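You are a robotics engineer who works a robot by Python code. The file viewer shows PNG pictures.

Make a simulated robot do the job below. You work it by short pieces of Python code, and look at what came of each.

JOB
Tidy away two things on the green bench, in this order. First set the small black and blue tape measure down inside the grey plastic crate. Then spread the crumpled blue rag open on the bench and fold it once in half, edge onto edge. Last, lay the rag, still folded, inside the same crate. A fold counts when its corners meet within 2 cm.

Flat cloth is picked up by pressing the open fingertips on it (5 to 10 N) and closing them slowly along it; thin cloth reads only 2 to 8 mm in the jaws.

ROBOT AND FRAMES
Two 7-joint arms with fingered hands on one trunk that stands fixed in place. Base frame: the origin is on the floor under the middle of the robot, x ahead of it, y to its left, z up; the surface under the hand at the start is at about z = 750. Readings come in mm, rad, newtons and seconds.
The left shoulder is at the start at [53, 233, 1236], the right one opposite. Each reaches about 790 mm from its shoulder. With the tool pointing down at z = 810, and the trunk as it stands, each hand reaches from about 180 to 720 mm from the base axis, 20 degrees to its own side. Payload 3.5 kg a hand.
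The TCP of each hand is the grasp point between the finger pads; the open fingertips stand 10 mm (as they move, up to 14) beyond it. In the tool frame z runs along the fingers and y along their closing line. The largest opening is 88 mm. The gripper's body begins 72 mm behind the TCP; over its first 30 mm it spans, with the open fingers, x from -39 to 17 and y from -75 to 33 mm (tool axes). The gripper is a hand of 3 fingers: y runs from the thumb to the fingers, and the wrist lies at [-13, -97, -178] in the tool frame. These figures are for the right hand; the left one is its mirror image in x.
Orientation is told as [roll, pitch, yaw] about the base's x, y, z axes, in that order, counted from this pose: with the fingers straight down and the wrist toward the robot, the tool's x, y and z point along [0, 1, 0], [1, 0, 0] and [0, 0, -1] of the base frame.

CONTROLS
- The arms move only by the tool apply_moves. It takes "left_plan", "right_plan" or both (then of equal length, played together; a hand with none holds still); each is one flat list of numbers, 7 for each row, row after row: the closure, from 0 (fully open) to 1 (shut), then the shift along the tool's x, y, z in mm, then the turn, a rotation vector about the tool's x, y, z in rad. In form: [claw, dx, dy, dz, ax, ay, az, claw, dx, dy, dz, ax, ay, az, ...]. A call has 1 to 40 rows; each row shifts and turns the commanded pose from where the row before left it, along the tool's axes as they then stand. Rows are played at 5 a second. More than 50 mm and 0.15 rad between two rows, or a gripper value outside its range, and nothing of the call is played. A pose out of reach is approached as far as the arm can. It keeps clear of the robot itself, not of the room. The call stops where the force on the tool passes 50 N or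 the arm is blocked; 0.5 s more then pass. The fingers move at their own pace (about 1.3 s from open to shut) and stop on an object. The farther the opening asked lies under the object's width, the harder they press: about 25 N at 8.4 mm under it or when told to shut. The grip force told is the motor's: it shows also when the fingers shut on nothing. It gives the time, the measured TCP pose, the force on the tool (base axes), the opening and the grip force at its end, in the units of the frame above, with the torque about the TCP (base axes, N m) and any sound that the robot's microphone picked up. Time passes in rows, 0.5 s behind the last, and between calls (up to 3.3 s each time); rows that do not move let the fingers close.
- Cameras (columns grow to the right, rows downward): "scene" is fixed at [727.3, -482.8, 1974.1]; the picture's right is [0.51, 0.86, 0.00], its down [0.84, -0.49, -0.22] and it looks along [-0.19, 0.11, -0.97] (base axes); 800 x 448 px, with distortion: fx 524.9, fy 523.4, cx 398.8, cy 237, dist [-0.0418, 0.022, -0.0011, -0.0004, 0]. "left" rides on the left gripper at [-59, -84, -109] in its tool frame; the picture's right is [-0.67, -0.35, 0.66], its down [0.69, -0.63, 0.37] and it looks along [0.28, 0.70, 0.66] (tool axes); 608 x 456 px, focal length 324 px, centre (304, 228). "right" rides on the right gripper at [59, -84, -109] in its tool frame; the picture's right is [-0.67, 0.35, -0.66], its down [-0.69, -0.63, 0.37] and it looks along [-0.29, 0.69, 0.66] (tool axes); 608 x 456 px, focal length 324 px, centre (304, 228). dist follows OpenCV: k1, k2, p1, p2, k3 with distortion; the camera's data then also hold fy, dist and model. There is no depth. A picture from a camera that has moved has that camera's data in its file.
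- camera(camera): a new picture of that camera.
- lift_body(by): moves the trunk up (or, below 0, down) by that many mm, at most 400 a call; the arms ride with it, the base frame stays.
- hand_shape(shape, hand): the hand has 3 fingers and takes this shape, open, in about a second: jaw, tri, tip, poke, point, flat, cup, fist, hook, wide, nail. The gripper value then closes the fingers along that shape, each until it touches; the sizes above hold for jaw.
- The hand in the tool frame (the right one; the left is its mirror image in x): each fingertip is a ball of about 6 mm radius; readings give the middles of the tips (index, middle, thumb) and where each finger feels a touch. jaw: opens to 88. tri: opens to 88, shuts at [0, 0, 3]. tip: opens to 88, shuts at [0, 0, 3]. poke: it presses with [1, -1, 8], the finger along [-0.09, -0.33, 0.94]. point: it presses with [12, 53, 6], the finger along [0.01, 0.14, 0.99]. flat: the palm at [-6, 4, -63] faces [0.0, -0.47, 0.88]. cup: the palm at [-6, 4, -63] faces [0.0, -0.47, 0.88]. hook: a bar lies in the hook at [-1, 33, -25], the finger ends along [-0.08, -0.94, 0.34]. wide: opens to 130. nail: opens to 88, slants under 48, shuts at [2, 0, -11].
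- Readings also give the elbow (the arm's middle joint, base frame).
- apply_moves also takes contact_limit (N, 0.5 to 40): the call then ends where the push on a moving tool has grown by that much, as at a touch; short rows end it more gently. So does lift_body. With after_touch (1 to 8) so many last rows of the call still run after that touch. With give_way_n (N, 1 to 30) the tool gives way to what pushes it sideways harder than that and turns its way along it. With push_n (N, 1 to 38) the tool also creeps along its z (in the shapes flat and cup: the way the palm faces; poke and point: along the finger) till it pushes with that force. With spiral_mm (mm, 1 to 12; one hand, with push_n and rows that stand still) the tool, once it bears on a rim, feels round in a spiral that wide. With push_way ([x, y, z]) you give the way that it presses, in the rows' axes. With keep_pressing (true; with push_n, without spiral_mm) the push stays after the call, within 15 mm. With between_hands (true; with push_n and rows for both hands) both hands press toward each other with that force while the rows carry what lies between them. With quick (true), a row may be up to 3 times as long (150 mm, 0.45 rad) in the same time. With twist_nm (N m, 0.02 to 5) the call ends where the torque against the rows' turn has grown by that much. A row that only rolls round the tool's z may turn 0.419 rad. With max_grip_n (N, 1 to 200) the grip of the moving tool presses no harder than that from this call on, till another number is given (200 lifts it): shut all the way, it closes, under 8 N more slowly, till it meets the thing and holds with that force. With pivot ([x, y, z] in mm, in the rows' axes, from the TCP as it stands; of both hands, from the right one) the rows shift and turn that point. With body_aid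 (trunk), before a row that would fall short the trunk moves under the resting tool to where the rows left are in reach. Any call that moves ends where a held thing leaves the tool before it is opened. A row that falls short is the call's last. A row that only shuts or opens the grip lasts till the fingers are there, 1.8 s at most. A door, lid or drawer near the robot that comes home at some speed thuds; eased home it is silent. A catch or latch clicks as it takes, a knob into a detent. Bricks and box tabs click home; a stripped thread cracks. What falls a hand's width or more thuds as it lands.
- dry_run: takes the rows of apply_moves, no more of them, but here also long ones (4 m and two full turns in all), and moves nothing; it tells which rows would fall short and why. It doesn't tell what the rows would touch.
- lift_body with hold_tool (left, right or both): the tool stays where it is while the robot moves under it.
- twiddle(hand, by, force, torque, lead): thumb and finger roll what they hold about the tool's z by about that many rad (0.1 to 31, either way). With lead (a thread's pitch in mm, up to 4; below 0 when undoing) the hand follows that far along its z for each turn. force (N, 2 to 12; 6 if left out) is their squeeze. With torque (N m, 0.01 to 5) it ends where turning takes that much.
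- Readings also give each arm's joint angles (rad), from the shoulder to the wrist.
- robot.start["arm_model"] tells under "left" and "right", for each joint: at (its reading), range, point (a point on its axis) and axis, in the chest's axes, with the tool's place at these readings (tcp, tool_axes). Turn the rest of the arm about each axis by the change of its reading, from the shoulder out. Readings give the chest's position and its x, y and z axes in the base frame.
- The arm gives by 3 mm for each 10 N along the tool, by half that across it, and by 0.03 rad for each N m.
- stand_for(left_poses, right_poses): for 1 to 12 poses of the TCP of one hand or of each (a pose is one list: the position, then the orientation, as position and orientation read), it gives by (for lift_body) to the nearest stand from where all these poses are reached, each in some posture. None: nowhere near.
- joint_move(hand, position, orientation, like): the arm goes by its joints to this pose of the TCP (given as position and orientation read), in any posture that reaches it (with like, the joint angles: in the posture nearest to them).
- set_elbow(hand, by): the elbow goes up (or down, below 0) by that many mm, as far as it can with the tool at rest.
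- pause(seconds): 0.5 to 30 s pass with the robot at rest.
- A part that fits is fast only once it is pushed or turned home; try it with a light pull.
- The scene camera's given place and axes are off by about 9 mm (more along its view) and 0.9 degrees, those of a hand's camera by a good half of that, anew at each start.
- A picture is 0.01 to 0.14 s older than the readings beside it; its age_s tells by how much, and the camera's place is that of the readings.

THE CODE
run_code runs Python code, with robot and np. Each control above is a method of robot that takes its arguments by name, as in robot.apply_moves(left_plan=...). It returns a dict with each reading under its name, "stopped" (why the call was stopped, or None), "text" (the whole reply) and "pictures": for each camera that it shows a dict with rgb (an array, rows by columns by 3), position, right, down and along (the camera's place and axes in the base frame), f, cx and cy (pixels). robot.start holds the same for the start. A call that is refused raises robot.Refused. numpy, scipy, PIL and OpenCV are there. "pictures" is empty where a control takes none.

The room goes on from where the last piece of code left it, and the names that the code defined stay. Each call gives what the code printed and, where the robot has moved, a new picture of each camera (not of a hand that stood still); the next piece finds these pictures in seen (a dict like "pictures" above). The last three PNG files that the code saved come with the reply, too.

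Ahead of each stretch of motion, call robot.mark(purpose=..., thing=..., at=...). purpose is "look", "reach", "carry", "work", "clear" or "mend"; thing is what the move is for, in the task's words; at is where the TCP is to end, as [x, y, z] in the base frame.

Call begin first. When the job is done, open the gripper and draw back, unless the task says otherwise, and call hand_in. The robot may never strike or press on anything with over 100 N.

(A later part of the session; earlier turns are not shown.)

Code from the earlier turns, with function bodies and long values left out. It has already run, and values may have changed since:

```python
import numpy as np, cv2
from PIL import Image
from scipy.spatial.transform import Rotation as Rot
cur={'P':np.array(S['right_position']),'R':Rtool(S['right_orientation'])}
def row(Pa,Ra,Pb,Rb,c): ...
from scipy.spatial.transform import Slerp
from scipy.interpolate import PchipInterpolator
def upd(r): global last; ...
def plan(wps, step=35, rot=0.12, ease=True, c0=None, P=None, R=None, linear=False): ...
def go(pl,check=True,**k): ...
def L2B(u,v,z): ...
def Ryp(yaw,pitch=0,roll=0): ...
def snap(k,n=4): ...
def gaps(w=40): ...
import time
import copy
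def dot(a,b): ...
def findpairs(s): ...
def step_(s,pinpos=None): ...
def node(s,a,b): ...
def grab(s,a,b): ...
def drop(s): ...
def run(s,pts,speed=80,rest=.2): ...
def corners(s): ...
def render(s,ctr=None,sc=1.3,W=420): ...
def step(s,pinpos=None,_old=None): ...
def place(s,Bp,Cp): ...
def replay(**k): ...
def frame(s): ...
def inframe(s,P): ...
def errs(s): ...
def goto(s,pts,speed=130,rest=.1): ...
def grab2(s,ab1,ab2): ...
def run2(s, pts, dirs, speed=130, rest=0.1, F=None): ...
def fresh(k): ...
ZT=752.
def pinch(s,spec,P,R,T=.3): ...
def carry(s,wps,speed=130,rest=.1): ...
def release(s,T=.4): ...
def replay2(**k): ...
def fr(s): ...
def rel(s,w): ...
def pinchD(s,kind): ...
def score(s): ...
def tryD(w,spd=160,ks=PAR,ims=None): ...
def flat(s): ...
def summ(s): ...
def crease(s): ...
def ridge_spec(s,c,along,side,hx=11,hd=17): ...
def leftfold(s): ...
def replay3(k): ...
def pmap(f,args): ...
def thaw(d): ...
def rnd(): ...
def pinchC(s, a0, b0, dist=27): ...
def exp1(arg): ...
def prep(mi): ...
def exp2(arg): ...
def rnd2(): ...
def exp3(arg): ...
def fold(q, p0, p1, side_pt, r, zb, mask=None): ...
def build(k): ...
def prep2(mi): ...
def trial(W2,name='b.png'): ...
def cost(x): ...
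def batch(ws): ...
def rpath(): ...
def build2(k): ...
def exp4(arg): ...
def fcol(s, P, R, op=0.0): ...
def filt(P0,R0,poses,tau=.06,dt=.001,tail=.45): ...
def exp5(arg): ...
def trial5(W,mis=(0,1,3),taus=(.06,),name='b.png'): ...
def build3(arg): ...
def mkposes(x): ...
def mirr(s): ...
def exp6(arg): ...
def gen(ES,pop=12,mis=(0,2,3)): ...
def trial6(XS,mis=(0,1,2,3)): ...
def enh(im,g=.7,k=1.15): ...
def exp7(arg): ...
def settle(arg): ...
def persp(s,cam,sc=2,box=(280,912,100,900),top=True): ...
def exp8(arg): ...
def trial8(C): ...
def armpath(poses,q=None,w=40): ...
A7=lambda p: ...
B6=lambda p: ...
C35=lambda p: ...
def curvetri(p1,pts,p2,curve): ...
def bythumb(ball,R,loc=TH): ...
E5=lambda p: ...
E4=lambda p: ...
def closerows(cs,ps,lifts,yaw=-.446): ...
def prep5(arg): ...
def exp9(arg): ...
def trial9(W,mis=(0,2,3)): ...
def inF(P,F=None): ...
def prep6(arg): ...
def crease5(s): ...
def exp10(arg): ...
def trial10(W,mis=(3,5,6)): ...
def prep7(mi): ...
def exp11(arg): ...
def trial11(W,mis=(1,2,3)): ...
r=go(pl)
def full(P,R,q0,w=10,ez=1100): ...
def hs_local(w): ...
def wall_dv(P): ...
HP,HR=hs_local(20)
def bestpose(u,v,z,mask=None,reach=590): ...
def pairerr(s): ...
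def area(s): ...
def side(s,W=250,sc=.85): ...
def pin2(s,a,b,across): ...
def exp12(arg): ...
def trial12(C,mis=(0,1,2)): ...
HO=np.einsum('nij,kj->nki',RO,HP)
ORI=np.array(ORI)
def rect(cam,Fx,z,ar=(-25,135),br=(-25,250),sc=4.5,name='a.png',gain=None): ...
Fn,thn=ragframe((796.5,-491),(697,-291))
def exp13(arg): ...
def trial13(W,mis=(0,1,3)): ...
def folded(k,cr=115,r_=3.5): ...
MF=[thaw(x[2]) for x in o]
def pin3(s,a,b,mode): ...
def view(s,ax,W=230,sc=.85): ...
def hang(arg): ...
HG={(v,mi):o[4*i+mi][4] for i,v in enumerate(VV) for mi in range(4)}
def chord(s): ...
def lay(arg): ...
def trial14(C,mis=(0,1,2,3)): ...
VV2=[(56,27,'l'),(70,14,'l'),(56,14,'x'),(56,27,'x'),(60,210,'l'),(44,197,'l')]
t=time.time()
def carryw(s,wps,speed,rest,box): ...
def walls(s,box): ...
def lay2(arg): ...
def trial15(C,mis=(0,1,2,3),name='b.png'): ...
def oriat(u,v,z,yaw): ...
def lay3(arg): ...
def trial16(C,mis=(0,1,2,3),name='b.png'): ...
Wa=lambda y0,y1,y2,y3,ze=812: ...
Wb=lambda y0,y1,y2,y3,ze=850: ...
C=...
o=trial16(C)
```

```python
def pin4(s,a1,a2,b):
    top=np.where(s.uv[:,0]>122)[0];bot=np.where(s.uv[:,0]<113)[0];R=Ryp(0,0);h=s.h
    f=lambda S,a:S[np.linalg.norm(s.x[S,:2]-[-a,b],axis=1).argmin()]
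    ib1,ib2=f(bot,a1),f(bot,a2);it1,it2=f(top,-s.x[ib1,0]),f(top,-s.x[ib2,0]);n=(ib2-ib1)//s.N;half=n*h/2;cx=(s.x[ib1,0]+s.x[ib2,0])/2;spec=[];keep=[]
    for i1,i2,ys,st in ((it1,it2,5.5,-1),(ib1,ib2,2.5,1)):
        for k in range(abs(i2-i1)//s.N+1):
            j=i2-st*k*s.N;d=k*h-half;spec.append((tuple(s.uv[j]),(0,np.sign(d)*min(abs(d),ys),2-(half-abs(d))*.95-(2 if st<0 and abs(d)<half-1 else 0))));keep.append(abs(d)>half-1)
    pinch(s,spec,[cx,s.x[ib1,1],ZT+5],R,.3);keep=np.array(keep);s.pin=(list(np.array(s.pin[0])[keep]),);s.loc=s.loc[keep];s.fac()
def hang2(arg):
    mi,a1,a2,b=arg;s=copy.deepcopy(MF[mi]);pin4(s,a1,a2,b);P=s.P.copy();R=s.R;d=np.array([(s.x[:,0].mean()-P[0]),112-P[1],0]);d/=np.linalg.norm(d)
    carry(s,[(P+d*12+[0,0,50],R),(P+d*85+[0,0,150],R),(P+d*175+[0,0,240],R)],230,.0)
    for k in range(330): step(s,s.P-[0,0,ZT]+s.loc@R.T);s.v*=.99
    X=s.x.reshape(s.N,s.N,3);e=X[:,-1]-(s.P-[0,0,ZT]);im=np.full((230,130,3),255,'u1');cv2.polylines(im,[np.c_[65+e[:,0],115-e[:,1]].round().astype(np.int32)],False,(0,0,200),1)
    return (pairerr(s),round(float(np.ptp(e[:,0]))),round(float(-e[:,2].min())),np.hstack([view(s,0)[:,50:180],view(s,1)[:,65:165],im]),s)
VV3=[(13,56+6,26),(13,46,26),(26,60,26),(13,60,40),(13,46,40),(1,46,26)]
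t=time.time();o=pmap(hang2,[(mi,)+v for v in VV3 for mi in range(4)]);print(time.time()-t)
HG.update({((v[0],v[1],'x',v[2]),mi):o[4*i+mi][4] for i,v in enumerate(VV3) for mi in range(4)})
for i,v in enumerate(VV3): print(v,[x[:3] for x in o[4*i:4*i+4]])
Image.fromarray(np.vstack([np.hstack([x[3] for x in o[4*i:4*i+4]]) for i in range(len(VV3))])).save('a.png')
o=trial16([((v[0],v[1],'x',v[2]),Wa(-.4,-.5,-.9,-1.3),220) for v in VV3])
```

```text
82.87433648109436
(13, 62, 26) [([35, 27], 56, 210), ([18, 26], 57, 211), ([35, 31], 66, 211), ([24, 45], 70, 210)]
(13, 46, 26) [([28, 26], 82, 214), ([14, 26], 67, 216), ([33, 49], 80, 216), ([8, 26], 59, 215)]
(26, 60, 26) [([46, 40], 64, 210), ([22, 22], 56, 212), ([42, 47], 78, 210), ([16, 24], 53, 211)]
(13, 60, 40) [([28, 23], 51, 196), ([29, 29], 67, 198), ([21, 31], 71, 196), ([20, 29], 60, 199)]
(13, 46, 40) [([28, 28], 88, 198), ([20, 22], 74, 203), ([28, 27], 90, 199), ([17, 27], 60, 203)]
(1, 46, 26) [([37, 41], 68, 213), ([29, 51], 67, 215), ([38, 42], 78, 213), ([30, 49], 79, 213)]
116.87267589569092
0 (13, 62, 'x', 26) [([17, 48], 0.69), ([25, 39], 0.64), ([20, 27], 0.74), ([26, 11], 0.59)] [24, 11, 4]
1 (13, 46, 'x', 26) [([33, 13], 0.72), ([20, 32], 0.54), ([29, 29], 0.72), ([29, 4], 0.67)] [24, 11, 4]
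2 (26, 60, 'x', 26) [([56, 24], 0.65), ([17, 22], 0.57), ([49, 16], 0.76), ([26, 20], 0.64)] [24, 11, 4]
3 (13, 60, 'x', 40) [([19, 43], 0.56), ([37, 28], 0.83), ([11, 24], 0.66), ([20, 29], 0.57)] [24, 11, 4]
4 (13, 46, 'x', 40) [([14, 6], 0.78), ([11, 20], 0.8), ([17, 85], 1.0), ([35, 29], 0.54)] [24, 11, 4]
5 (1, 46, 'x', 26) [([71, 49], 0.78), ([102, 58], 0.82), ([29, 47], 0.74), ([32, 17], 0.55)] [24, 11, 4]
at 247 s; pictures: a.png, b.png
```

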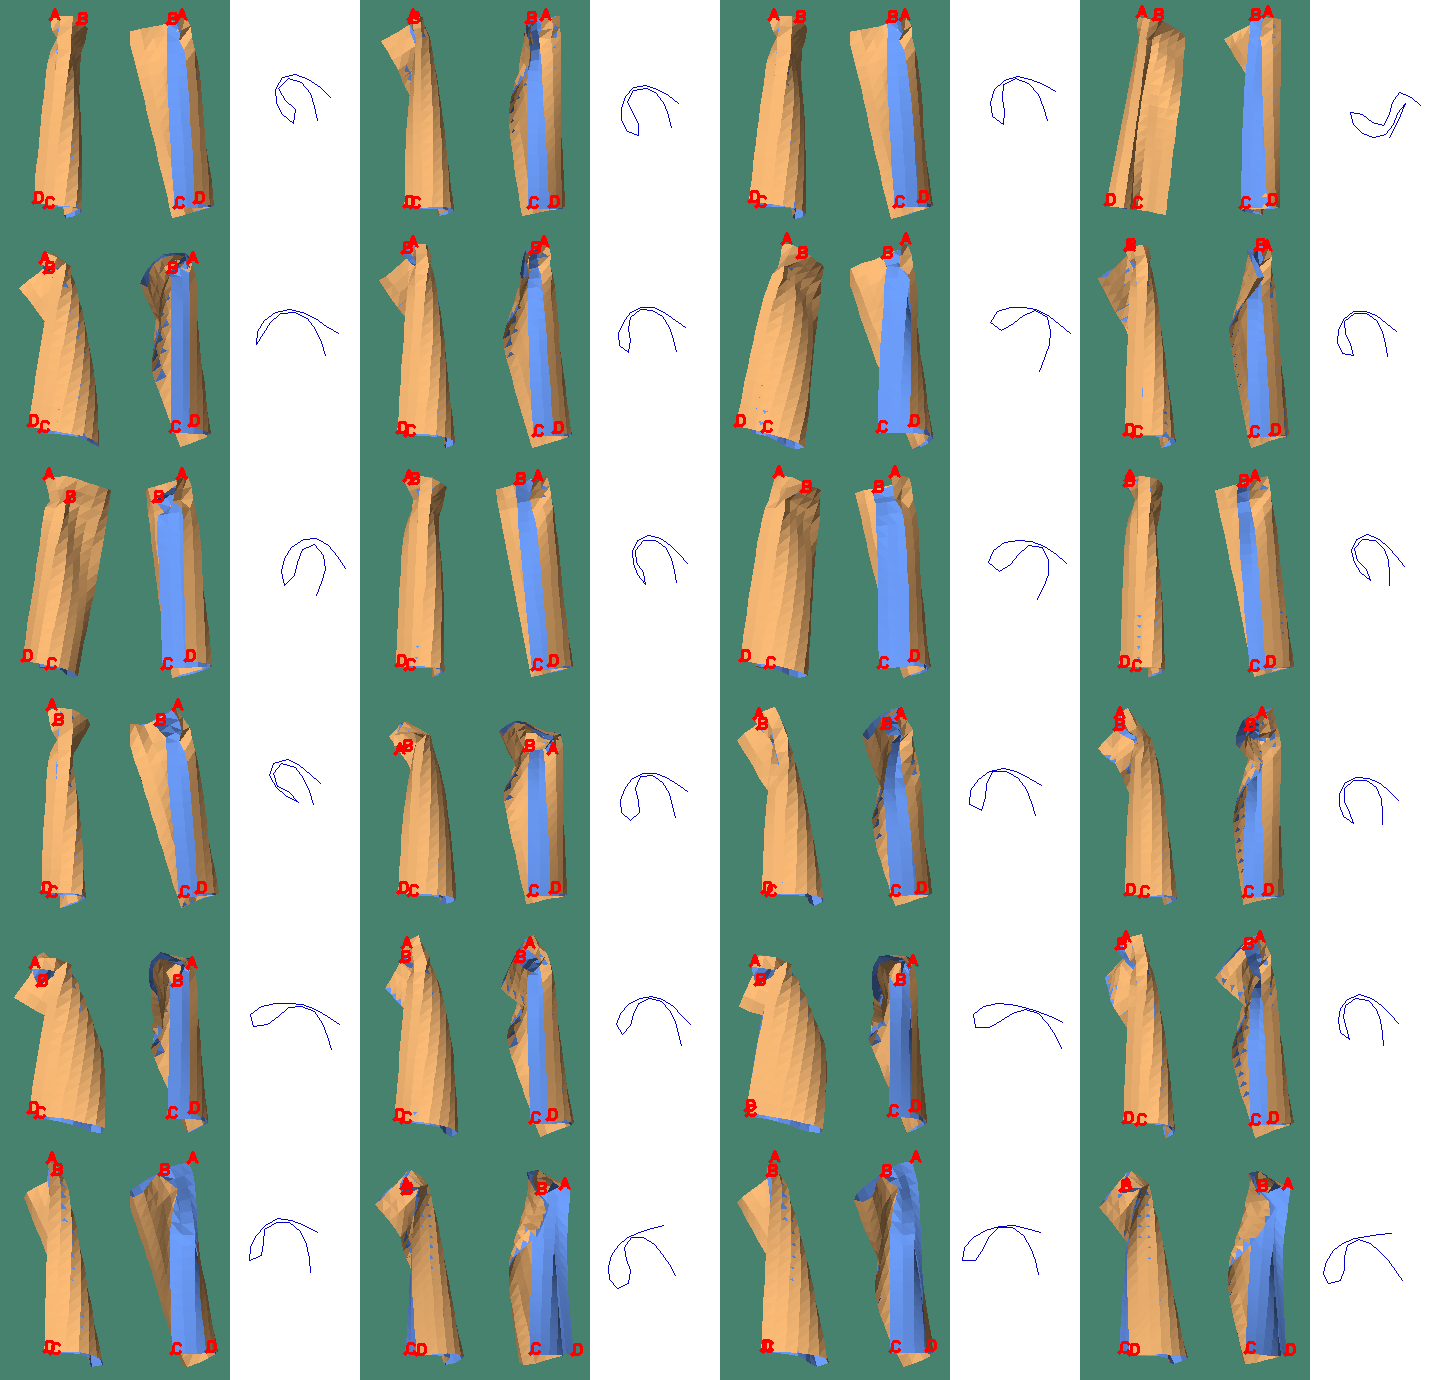

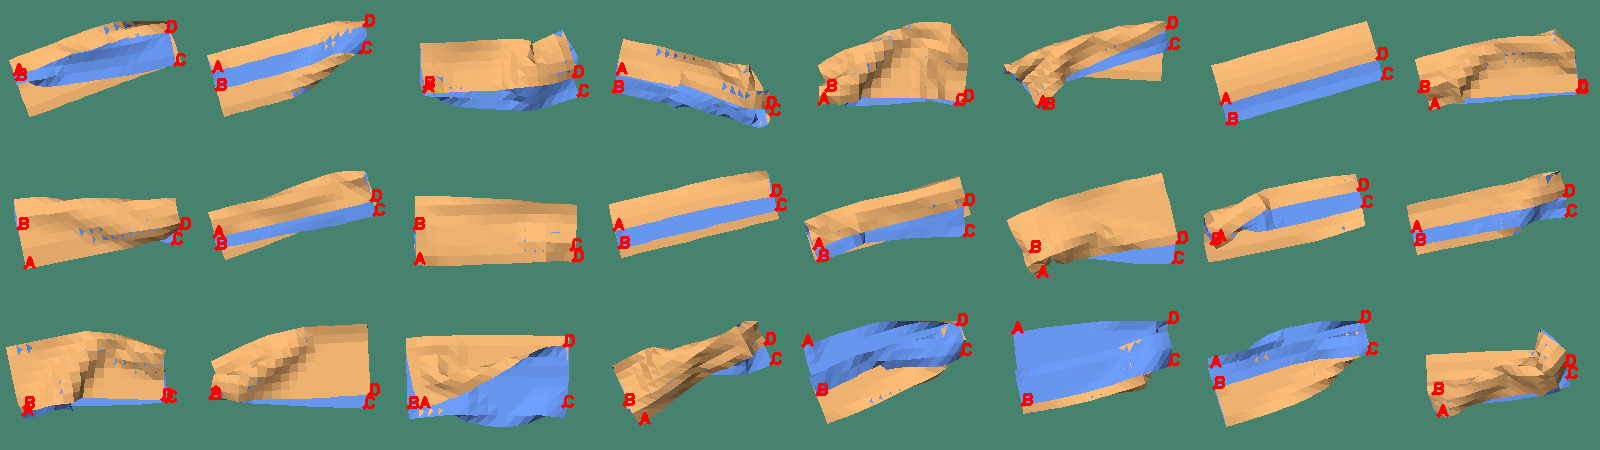

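```python
def pin5(s,b1,b2,a,lock=True):
    top=np.where(s.uv[:,0]>122)[0];bot=np.where(s.uv[:,0]<113)[0];R=Ryp(-np.pi/2,0);h=s.h
    f=lambda S,a,b:S[np.linalg.norm(s.x[S,:2]-[-a,b],axis=1).argmin()]
    ib1,ib2=f(bot,a,b1),f(bot,a,b2);it1=f(top,-s.x[ib1,0],s.x[ib1,1]);n=ib2-ib1;half=n*h/2;cy=(s.x[ib1,1]+s.x[ib2,1])/2;spec=[];keep=[]
    for i1,ys,st in ((it1,5.5,-1),(ib1,2.5,1)):
        for k in range(n+1):
            d=half-k*h;spec.append((tuple(s.uv[i1+k]),(0,np.sign(d)*min(abs(d),ys),2-(half-abs(d))*.95-(2 if st<0 and abs(d)<half-1 else 0))));keep.append(abs(d)>half-1 or lock)
    pinch(s,spec,[s.x[ib1,0],cy,ZT+5],R,.3);keep=np.array(keep);s.pin=(list(np.array(s.pin[0])[keep]),);s.loc=s.loc[keep];s.fac()
def hang3(arg):
    mi,b1,b2,a,lock=arg;s=copy.deepcopy(MF[mi]);pin5(s,b1,b2,a,lock);P=s.P.copy();R=s.R;d=np.array([(s.x[:,0].mean()-P[0]),112-P[1],0]);d/=np.linalg.norm(d)
    carry(s,[(P+d*12+[0,0,50],R),(P+d*80+[0,0,145],R),(P+d*160+[0,0,230],R)],230,.0)
    for k in range(330): step(s,s.P-[0,0,ZT]+s.loc@R.T);s.v*=.99
    X=s.x.reshape(s.N,s.N,3);e=X[:,-1]-(s.P-[0,0,ZT]);im=np.full((230,130,3),255,'u1');cv2.polylines(im,[np.c_[65+e[:,0],115-e[:,1]].round().astype(np.int32)],False,(0,0,200),1)
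    return (pairerr(s),round(float(np.ptp(e[:,0]))),round(float(-e[:,2].min())),np.hstack([view(s,0)[:,50:180],view(s,1)[:,65:165],im]),s)
VV4=[(0,40,58,True),(13,53,58,True),(13,53,58,False),(13,53,44,True),(0,53,52,True),(26,66,52,True)]
t=time.time();o=pmap(hang3,[(mi,)+v for v in VV4 for mi in range(4)]);print(time.time()-t)
HG.update({((v[0],v[1],'l')+v[2:],mi):o[4*i+mi][4] for i,v in enumerate(VV4) for mi in range(4)})
for i,v in enumerate(VV4): print(v,[x[:3] for x in o[4*i:4*i+4]])
Image.fromarray(np.vstack([np.hstack([x[3] for x in o[4*i:4*i+4]]) for i in range(len(VV4))])).save('a.png')
Wv=[(240,66,-2.5),(170,64,890,-2.4),(105,62,835,-2.),(60,68,800,-1.7)];W3=[(25,62,.5),(85,62,905,.3),(145,62,860,0),(195,62,840,-.3)]
o=trial16([((v[0],v[1],'l')+v[2:],w,220) for v in VV4 for w in (Wv,W3)])
```

```text
81.27986598014832
(0, 40, 58, True) [([21, 14], 50, 193), ([19, 26], 57, 202), ([19, 13], 64, 193), ([20, 30], 46, 201)]
(13, 53, 58, True) [([20, 12], 48, 180), ([17, 13], 52, 190), ([23, 9], 61, 179), ([15, 28], 49, 189)]
(13, 53, 58, False) [([25, 29], 28, 182), ([21, 11], 62, 191), ([26, 28], 69, 181), ([22, 16], 49, 191)]
(13, 53, 44, True) [([26, 9], 39, 181), ([21, 17], 56, 186), ([23, 7], 52, 182), ([16, 11], 40, 186)]
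(0, 53, 52, True) [([24, 35], 50, 177), ([20, 36], 36, 184), ([25, 37], 54, 176), ([16, 13], 49, 184)]
(26, 66, 52, True) [([17, 10], 36, 166), ([26, 12], 53, 175), ([12, 24], 67, 167), ([16, 13], 30, 173)]
166.53751802444458
0 (0, 40, 'l', 58, True) [([43, 24], 0.72), ([33, 42], 0.91), ([39, 69], 0.82), ([27, 46], 0.76)] [16, 14, 11]
1 (0, 40, 'l', 58, True) [([10, 59], 0.8), ([3, 3], 0.75), ([3, 17], 0.86), ([5, 48], 0.68)] [21, 16, 10]
2 (13, 53, 'l', 58, True) [([22, 29], 0.86), ([18, 17], 0.88), ([12, 25], 0.79), ([26, 37], 0.65)] [16, 14, 11]
3 (13, 53, 'l', 58, True) [([6, 49], 0.73), ([11, 24], 0.89), ([3, 53], 0.86), ([18, 68], 0.82)] [21, 16, 10]
4 (13, 53, 'l', 58, False) [([34, 66], 0.63), ([44, 42], 0.74), ([62, 54], 0.8), ([40, 43], 0.66)] [16, 14, 11]
5 (13, 53, 'l', 58, False) [([24, 26], 0.59), ([42, 70], 0.84), ([5, 27], 0.75), ([27, 28], 0.56)] [21, 16, 10]
6 (13, 53, 'l', 44, True) [([29, 29], 0.78), ([38, 24], 0.76), ([29, 11], 0.7), ([14, 14], 0.8)] [16, 14, 11]
7 (13, 53, 'l', 44, True) [([24, 3], 0.82), ([17, 23], 0.9), ([22, 7], 0.9), ([14, 24], 0.55)] [21, 16, 10]
8 (0, 53, 'l', 52, True) [([32, 31], 1.03), ([12, 27], 0.95), ([15, 29], 0.97), ([19, 17], 0.82)] [16, 14, 11]
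9 (0, 53, 'l', 52, True) [([19, 30], 0.88), ([33, 3], 0.9), ([33, 29], 0.95), ([4, 22], 0.75)] [21, 16, 10]
10 (26, 66, 'l', 52, True) [([24, 7], 0.71), ([33, 18], 0.72), ([12, 5], 0.74), ([30, 34], 0.81)] [16, 14, 11]
11 (26, 66, 'l', 52, True) [([6, 10], 0.58), ([29, 6], 0.84), ([5, 4], 0.81), ([18, 29], 0.57)] [21, 16, 10]
at 247 s; pictures: a.png, b.png
```

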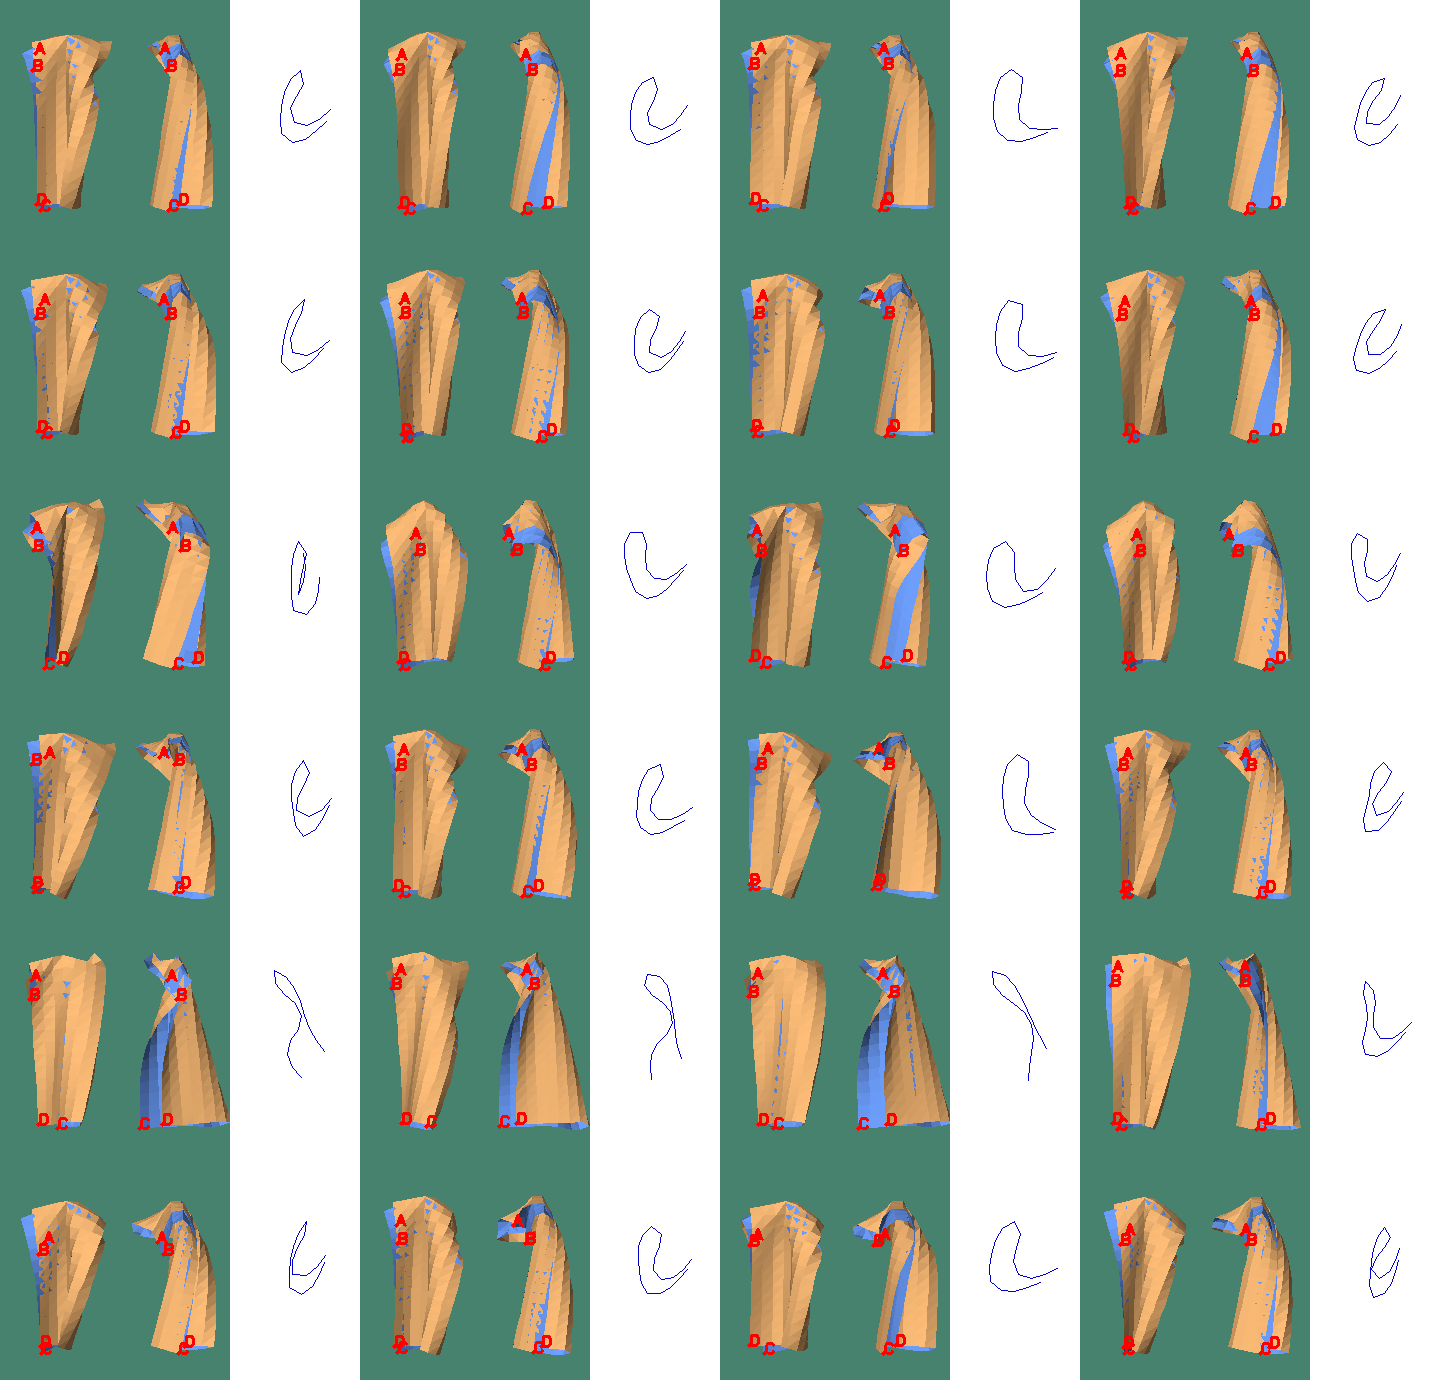

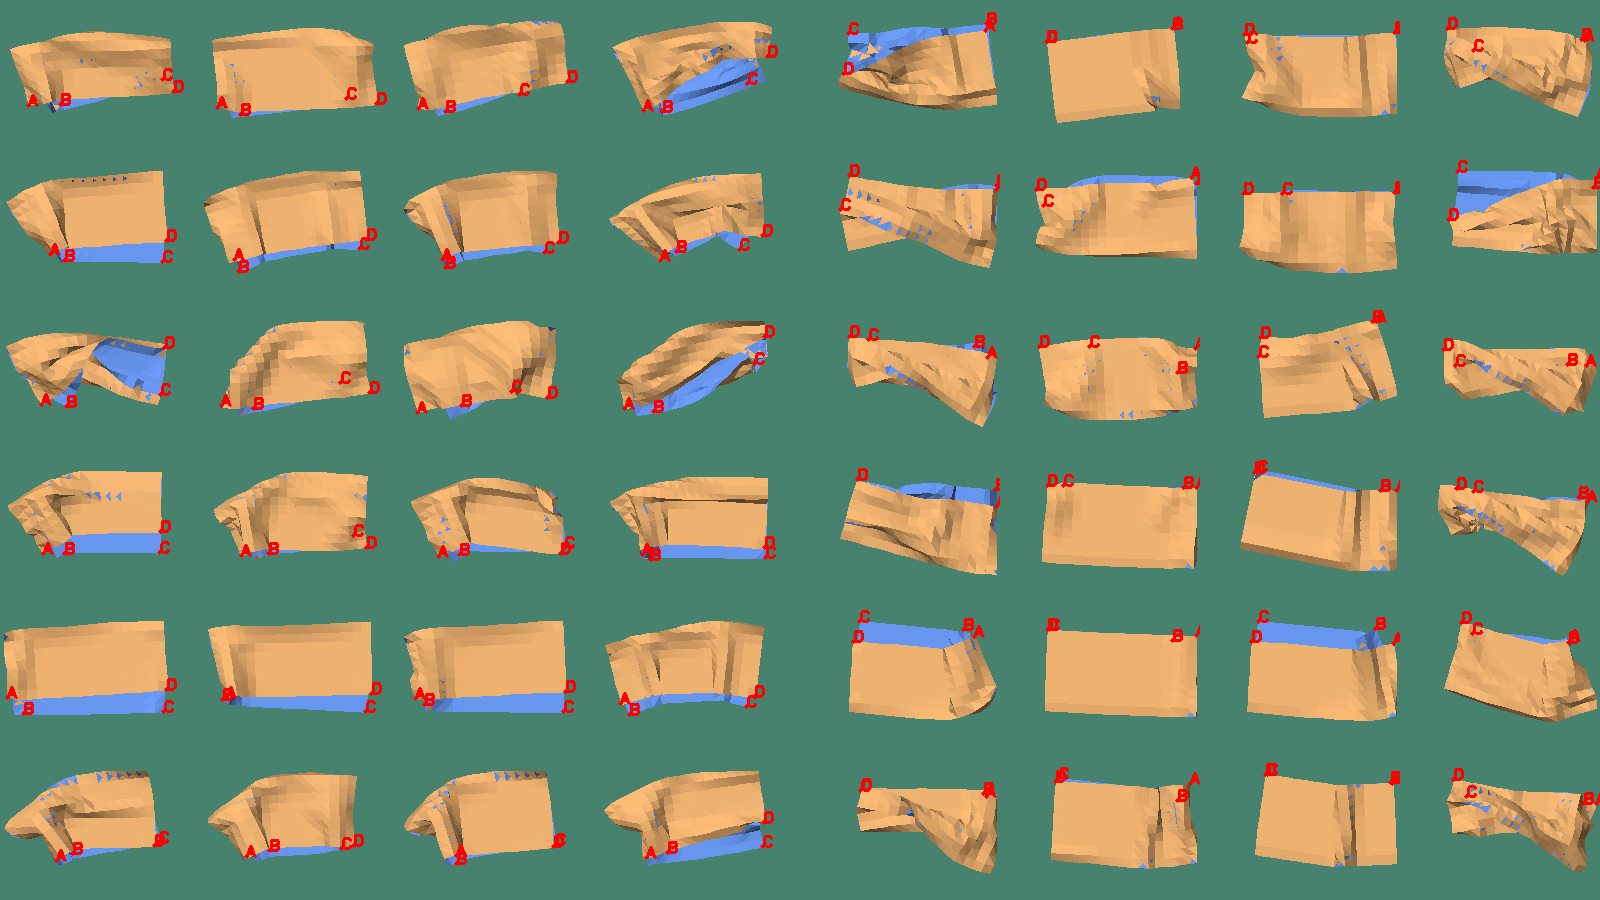

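```python
def pin4(s,a1,a2,b,lock=True):
    top=np.where(s.uv[:,0]>122)[0];bot=np.where(s.uv[:,0]<113)[0];R=Ryp(0,0);h=s.h
    f=lambda S,a:S[np.linalg.norm(s.x[S,:2]-[-a,b],axis=1).argmin()]
    ib1,ib2=f(bot,a1),f(bot,a2);it1,it2=f(top,-s.x[ib1,0]),f(top,-s.x[ib2,0]);n=(ib2-ib1)//s.N;half=n*h/2;cx=(s.x[ib1,0]+s.x[ib2,0])/2;spec=[];keep=[]
    for i1,i2,ys,st in ((it1,it2,5.5,-1),(ib1,ib2,2.7,1)):
        for k in range(abs(i2-i1)//s.N+1):
            j=i2-st*k*s.N;d=k*h-half;spec.append((tuple(s.uv[j]),(0,np.sign(round(d,3))*min(abs(d),ys),2-(half-abs(d))*.93-(2.5 if st<0 else 0))));keep.append(abs(d)>half-1 or lock)
    pinch(s,spec,[cx,s.x[ib1,1],ZT+5],R,.3);keep=np.array(keep);s.pin=(list(np.array(s.pin[0])[keep]),);s.loc=s.loc[keep];s.fac()
def hang2(arg):
    mi,a1,a2,b,roll=arg;s=copy.deepcopy(MF[mi]);pin4(s,a1,a2,b);P=s.P.copy();R=s.R;d=np.array([(s.x[:,0].mean()-P[0]),112-P[1],0]);d/=np.linalg.norm(d)
    carry(s,[(P+d*12+[0,0,50],Ryp(0,0,roll*.3)),(P+d*85+[0,0,150],Ryp(0,0,roll)),(P+d*175+[0,0,240],Ryp(0,0,roll))],230,.0)
    for k in range(330): step(s,s.P-[0,0,ZT]+s.loc@s.R.T);s.v*=.99
    X=s.x.reshape(s.N,s.N,3);e=X[:,-1]-(s.P-[0,0,ZT]);im=np.full((230,130,3),255,'u1');cv2.polylines(im,[np.c_[65+e[:,0],115-e[:,1]].round().astype(np.int32)],False,(0,0,200),1)
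    return (pairerr(s),round(float(np.ptp(e[:,0]))),round(float(-e[:,2].min())),np.hstack([view(s,0)[:,50:180],view(s,1)[:,65:165],im]),s)
VV3=[(26,53,26,0),(13,40,26,0),(13,53,26,0),(26,53,40,0),(13,40,40,0),(26,66,26,0),(26,53,26,.5)]
t=time.time();o=pmap(hang2,[(mi,)+v for v in VV3 for mi in range(4)]);print(time.time()-t)
kk=lambda v:(v[0],v[1],'x')+v[2:]
HG.update({(kk(v),mi):o[4*i+mi][4] for i,v in enumerate(VV3) for mi in range(4)})
for i,v in enumerate(VV3): print(v,[x[:3] for x in o[4*i:4*i+4]])
Image.fromarray(np.vstack([np.hstack([x[3] for x in o[4*i:4*i+4]]) for i in range(len(VV3))])).save('a.png')
o=trial16([(kk(v),Wa(-.4,-.5,-.9,-1.3),220) for v in VV3])
```

```text
129.29743313789368
(26, 53, 26, 0) [([29, 12], 77, 191), ([17, 10], 72, 202), ([18, 13], 83, 192), ([17, 9], 61, 200)]
(13, 40, 26, 0) [([25, 13], 55, 199), ([18, 15], 43, 210), ([22, 14], 53, 201), ([22, 16], 40, 207)]
(13, 53, 26, 0) [([21, 12], 92, 192), ([19, 15], 64, 203), ([22, 13], 87, 194), ([19, 10], 77, 200)]
(26, 53, 40, 0) [([17, 10], 73, 176), ([20, 9], 81, 189), ([25, 16], 92, 178), ([20, 10], 71, 187)]
(13, 40, 40, 0) [([27, 14], 67, 184), ([25, 16], 49, 197), ([28, 17], 69, 187), ([23, 14], 50, 194)]
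(26, 66, 26, 0) [([26, 9], 88, 185), ([23, 10], 92, 196), ([29, 10], 95, 187), ([19, 8], 80, 194)]
(26, 53, 26, 0.5) [([26, 13], 71, 188), ([12, 22], 57, 206), ([30, 15], 78, 191), ([12, 17], 66, 198)]
142.01328015327454
0 (26, 53, 'x', 26, 0) [([25, 3], 0.82), ([12, 5], 0.92), ([13, 12], 0.97), ([26, 24], 0.91)] [24, 11, 4]
1 (13, 40, 'x', 26, 0) [([14, 29], 0.93), ([10, 24], 0.94), ([13, 7], 0.97), ([10, 4], 0.97)] [24, 11, 4]
2 (13, 53, 'x', 26, 0) [([23, 10], 0.86), ([6, 17], 0.93), ([5, 29], 1.04), ([11, 9], 0.97)] [24, 11, 4]
3 (26, 53, 'x', 40, 0) [([22, 14], 0.8), ([27, 24], 0.84), ([31, 3], 0.81), ([30, 16], 0.78)] [24, 11, 4]
4 (13, 40, 'x', 40, 0) [([20, 4], 0.94), ([16, 4], 0.9), ([12, 3], 0.8), ([7, 21], 0.93)] [24, 11, 4]
5 (26, 66, 'x', 26, 0) [([15, 16], 0.83), ([17, 27], 0.99), ([13, 24], 0.82), ([28, 26], 0.98)] [24, 11, 4]
6 (26, 53, 'x', 26, 0.5) [([12, 14], 0.84), ([25, 4], 0.88), ([15, 6], 0.97), ([16, 3], 0.93)] [24, 11, 4]
at 247 s; pictures: a.png, b.png
```

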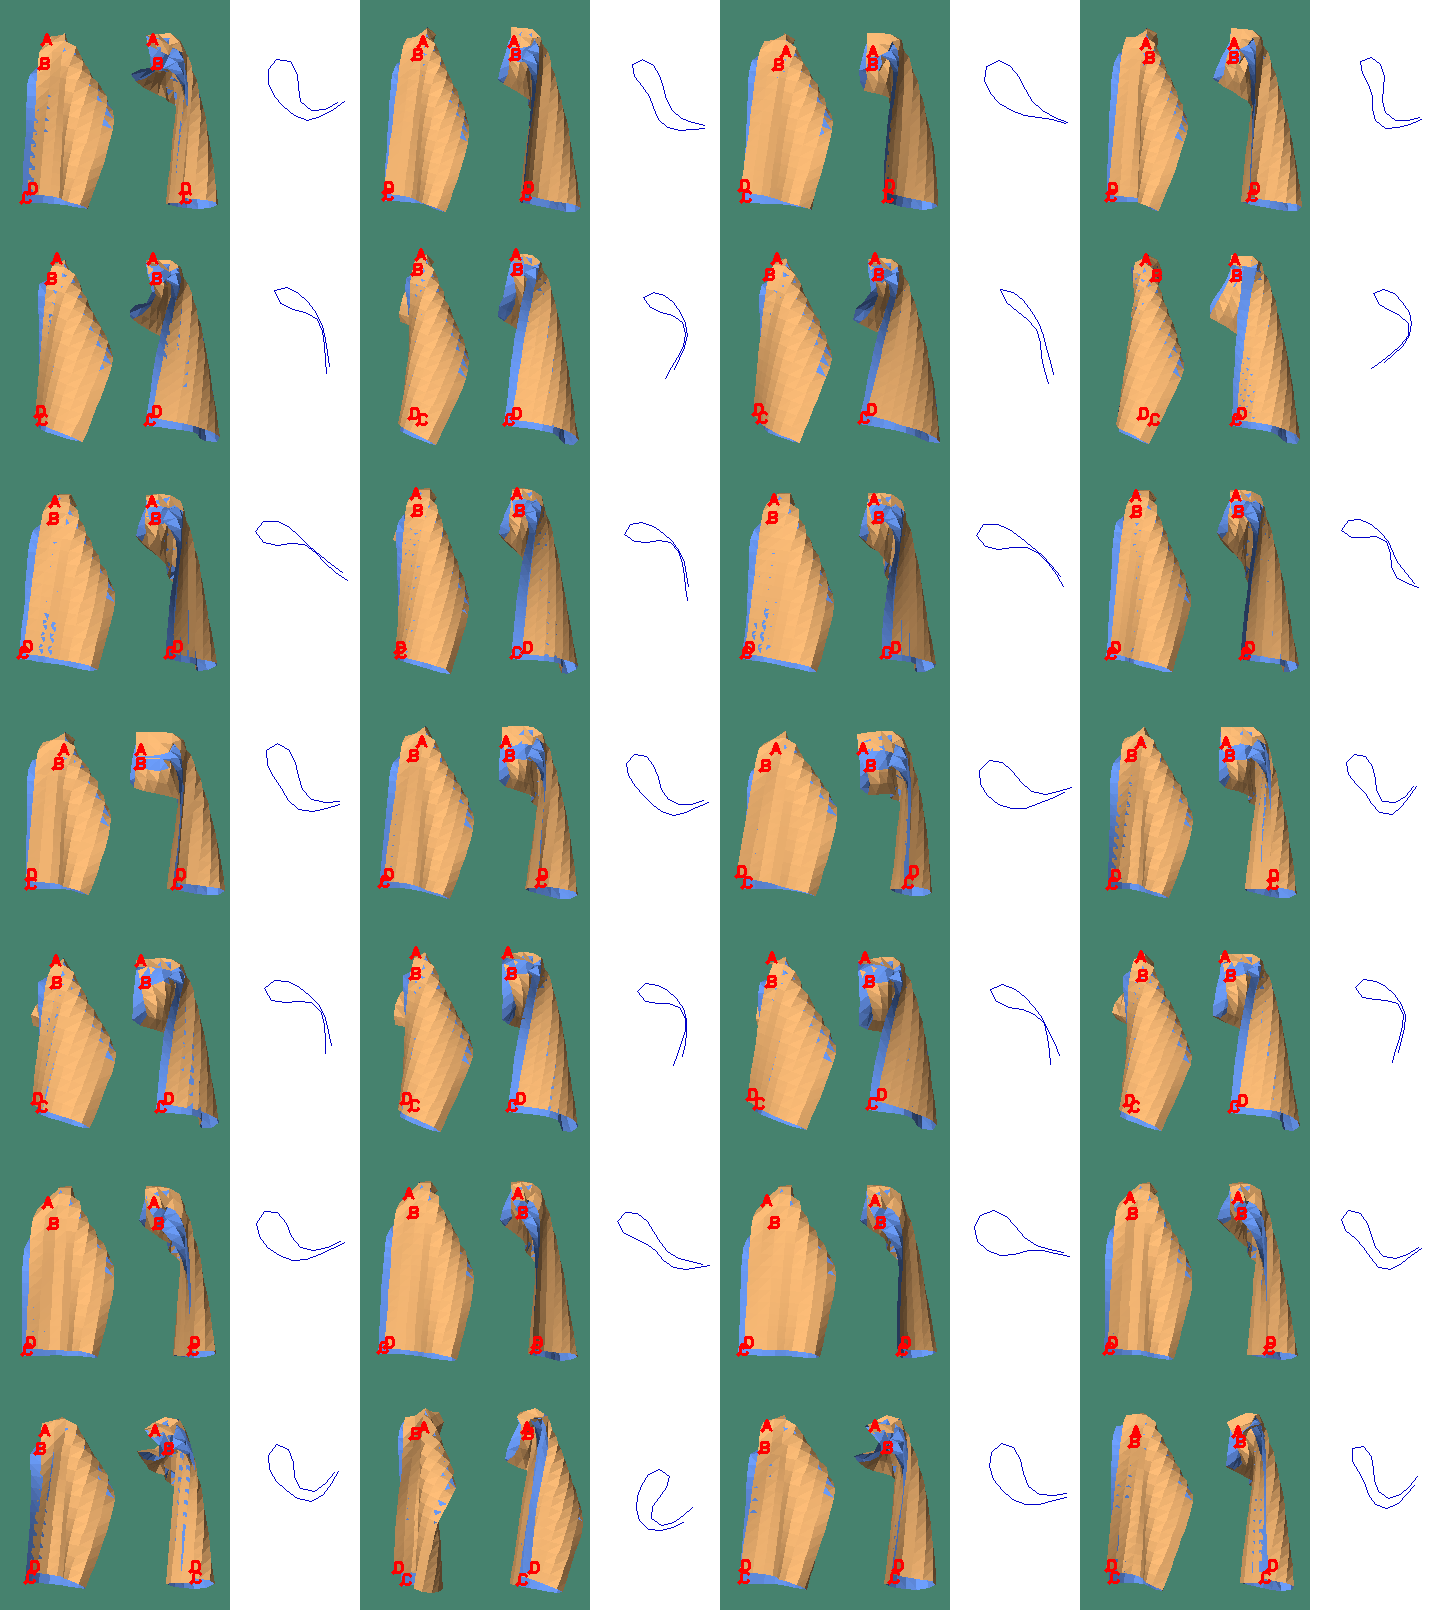

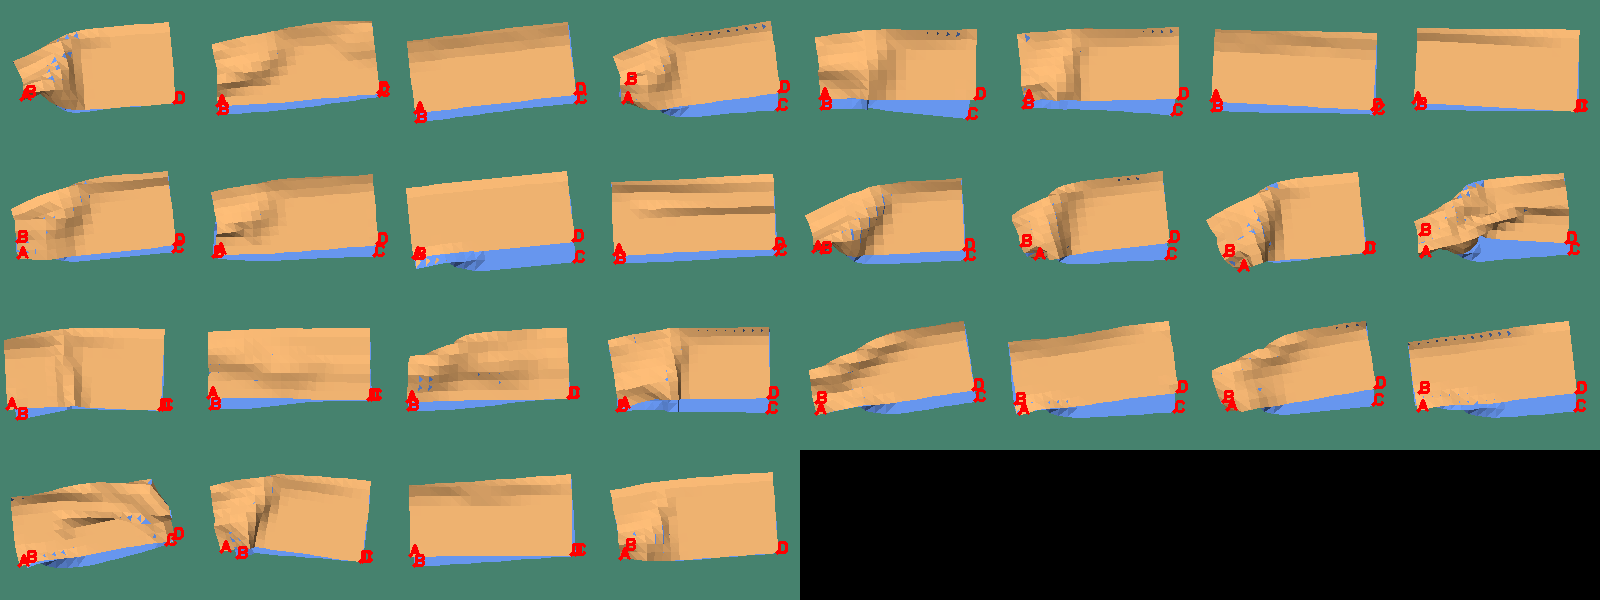

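```python
P0_=cur['P'].copy();R0_=cur['R'].copy();yv=R0_[:,1]*[1,1,0];Ph=np.array([768,-497,812.])
robot.mark(purpose='clear',thing='blue rag',at=[float(x) for x in Ph])
rows_=[];Pa=P0_;Ra=R0_;poses=[]
for c,f_,z in [(.93,6,-.5),(.86,11,-1),(.79,16,-1),(.76,18,-1),(.76,18,2),(.75,18,12)]:
    Pb=P0_+yv*f_+[0,0,z];rows_+=row(Pa,R0_,Pb,R0_,c);Pa=Pb
rows_+=plan([(Ph,Ryp(.44,-.03),.72)],step=18,P=Pa,R=R0_,c0=.75);print(gaps(35))
r=go([float(x) for x in rows_]);print(r['right_fingertips'])
r=robot.pause(seconds=1.5);upd(r)
s40=snap('scene',12);h40=snap('right',6)
Image.fromarray(np.vstack([rect(s40,Fn,755,name=None,gain=1.7),rect(h40,Fn,756,name=None)])).save('a.png');Image.fromarray(enh(h40['rgb'])).resize((1520,1140),Image.BICUBIC).save('b.png')
```

```text
[23, 19, 13, 11]
right hand would fall short: row 9 (row 9: the arm is stretched; short by 11.0 mm and 0.017 rad; no clear posture reaches the last pose from here; it does with the tool turned by [-0.175, -0.489, -0.017] rad about the base axes; with body_aid the robot looks for a place from which the rows are in reach)
right fingertips at the last pose, as now bent (base frame): [[771.0, -487.0, 811.0], [776.0, -501.0, 812.0], [766.0, -496.0, 814.0]]
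Traceback (most recent call last):
  File "code145", line 7, in <module>
    r=go([float(x) for x in rows_]);print(r['right_fingertips'])
  File "code8", line 37, in go
    if 'every row is in reach' not in t: print(t); raise RuntimeError('not in reach')
                                                   ^^^^^^^^^^^^^^^^^^^^^^^^^^^^^^^^^^
RuntimeError: not in reach
at 247 s; pictures: scene
```

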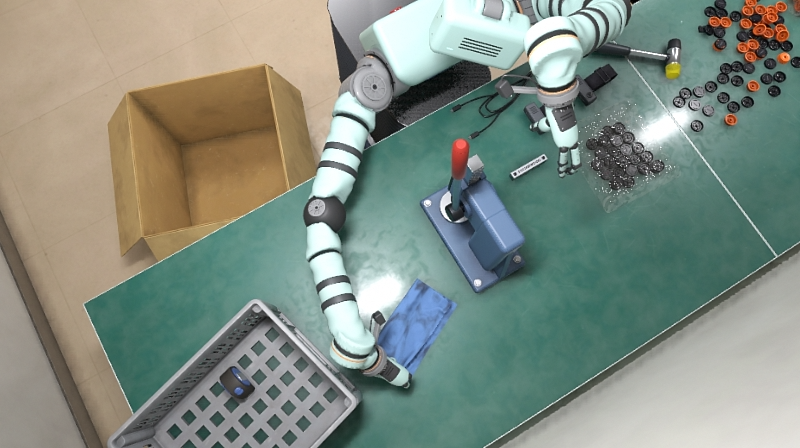

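```python
Ph=np.array([753,-485,810.])
robot.mark(purpose='clear',thing='blue rag',at=[float(x) for x in Ph])
rows_=[];Pa=P0_;Ra=R0_;poses=[]
for c,f_,z,p in [(.93,5,-.5,-.06),(.86,10,-.5,-.08),(.79,14,0,-.1),(.76,16,.5,-.11),(.76,16,4,-.12),(.75,14,14,-.12)]:
    Pb=P0_+yv*f_+[0,0,z];Rb=Ryp(.36,p);rows_+=row(Pa,Ra,Pb,Rb,c);Pa,Ra=Pb,Rb;poses.append((Pb,Rb))
rows_+=plan([(Ph,Ryp(.42,-.08),.72)],step=18,P=Pa,R=Ra,c0=.75);plan.poses=poses+plan.poses;print(gaps(35))
assert min(gaps(35))>12
r=go([float(x) for x in rows_]);print(r['right_fingertips'])
r=robot.pause(seconds=1.5);upd(r)
s40=snap('scene',12);h40=snap('right',6)
Image.fromarray(np.vstack([rect(s40,Fn,755,name=None,gain=1.7),rect(h40,Fn,756,name=None)])).save('a.png');Image.fromarray(enh(h40['rgb'])).resize((1520,1140),Image.BICUBIC).save('b.png')
```

```text
[21, 21, 20, 20, 21, 24, 25, 25, 26, 26]
t 249.9 stopped None P [752.6, -484.2, 811.0] o [0.002, -0.082, 0.416] F [0.7, -0.7, -0.4] w 35.7 g 0.0 elbow [387.9, -452.4, 914.2]
   right joints allow a turn about the tool's z of: [2.094, -0.175]
[[5.4, 23.8, 2.4], [-8.1, 24.4, 2.8], [0.8, -24.3, 1.6]]
at 251 s; pictures: scene, right, a.png, b.png
```

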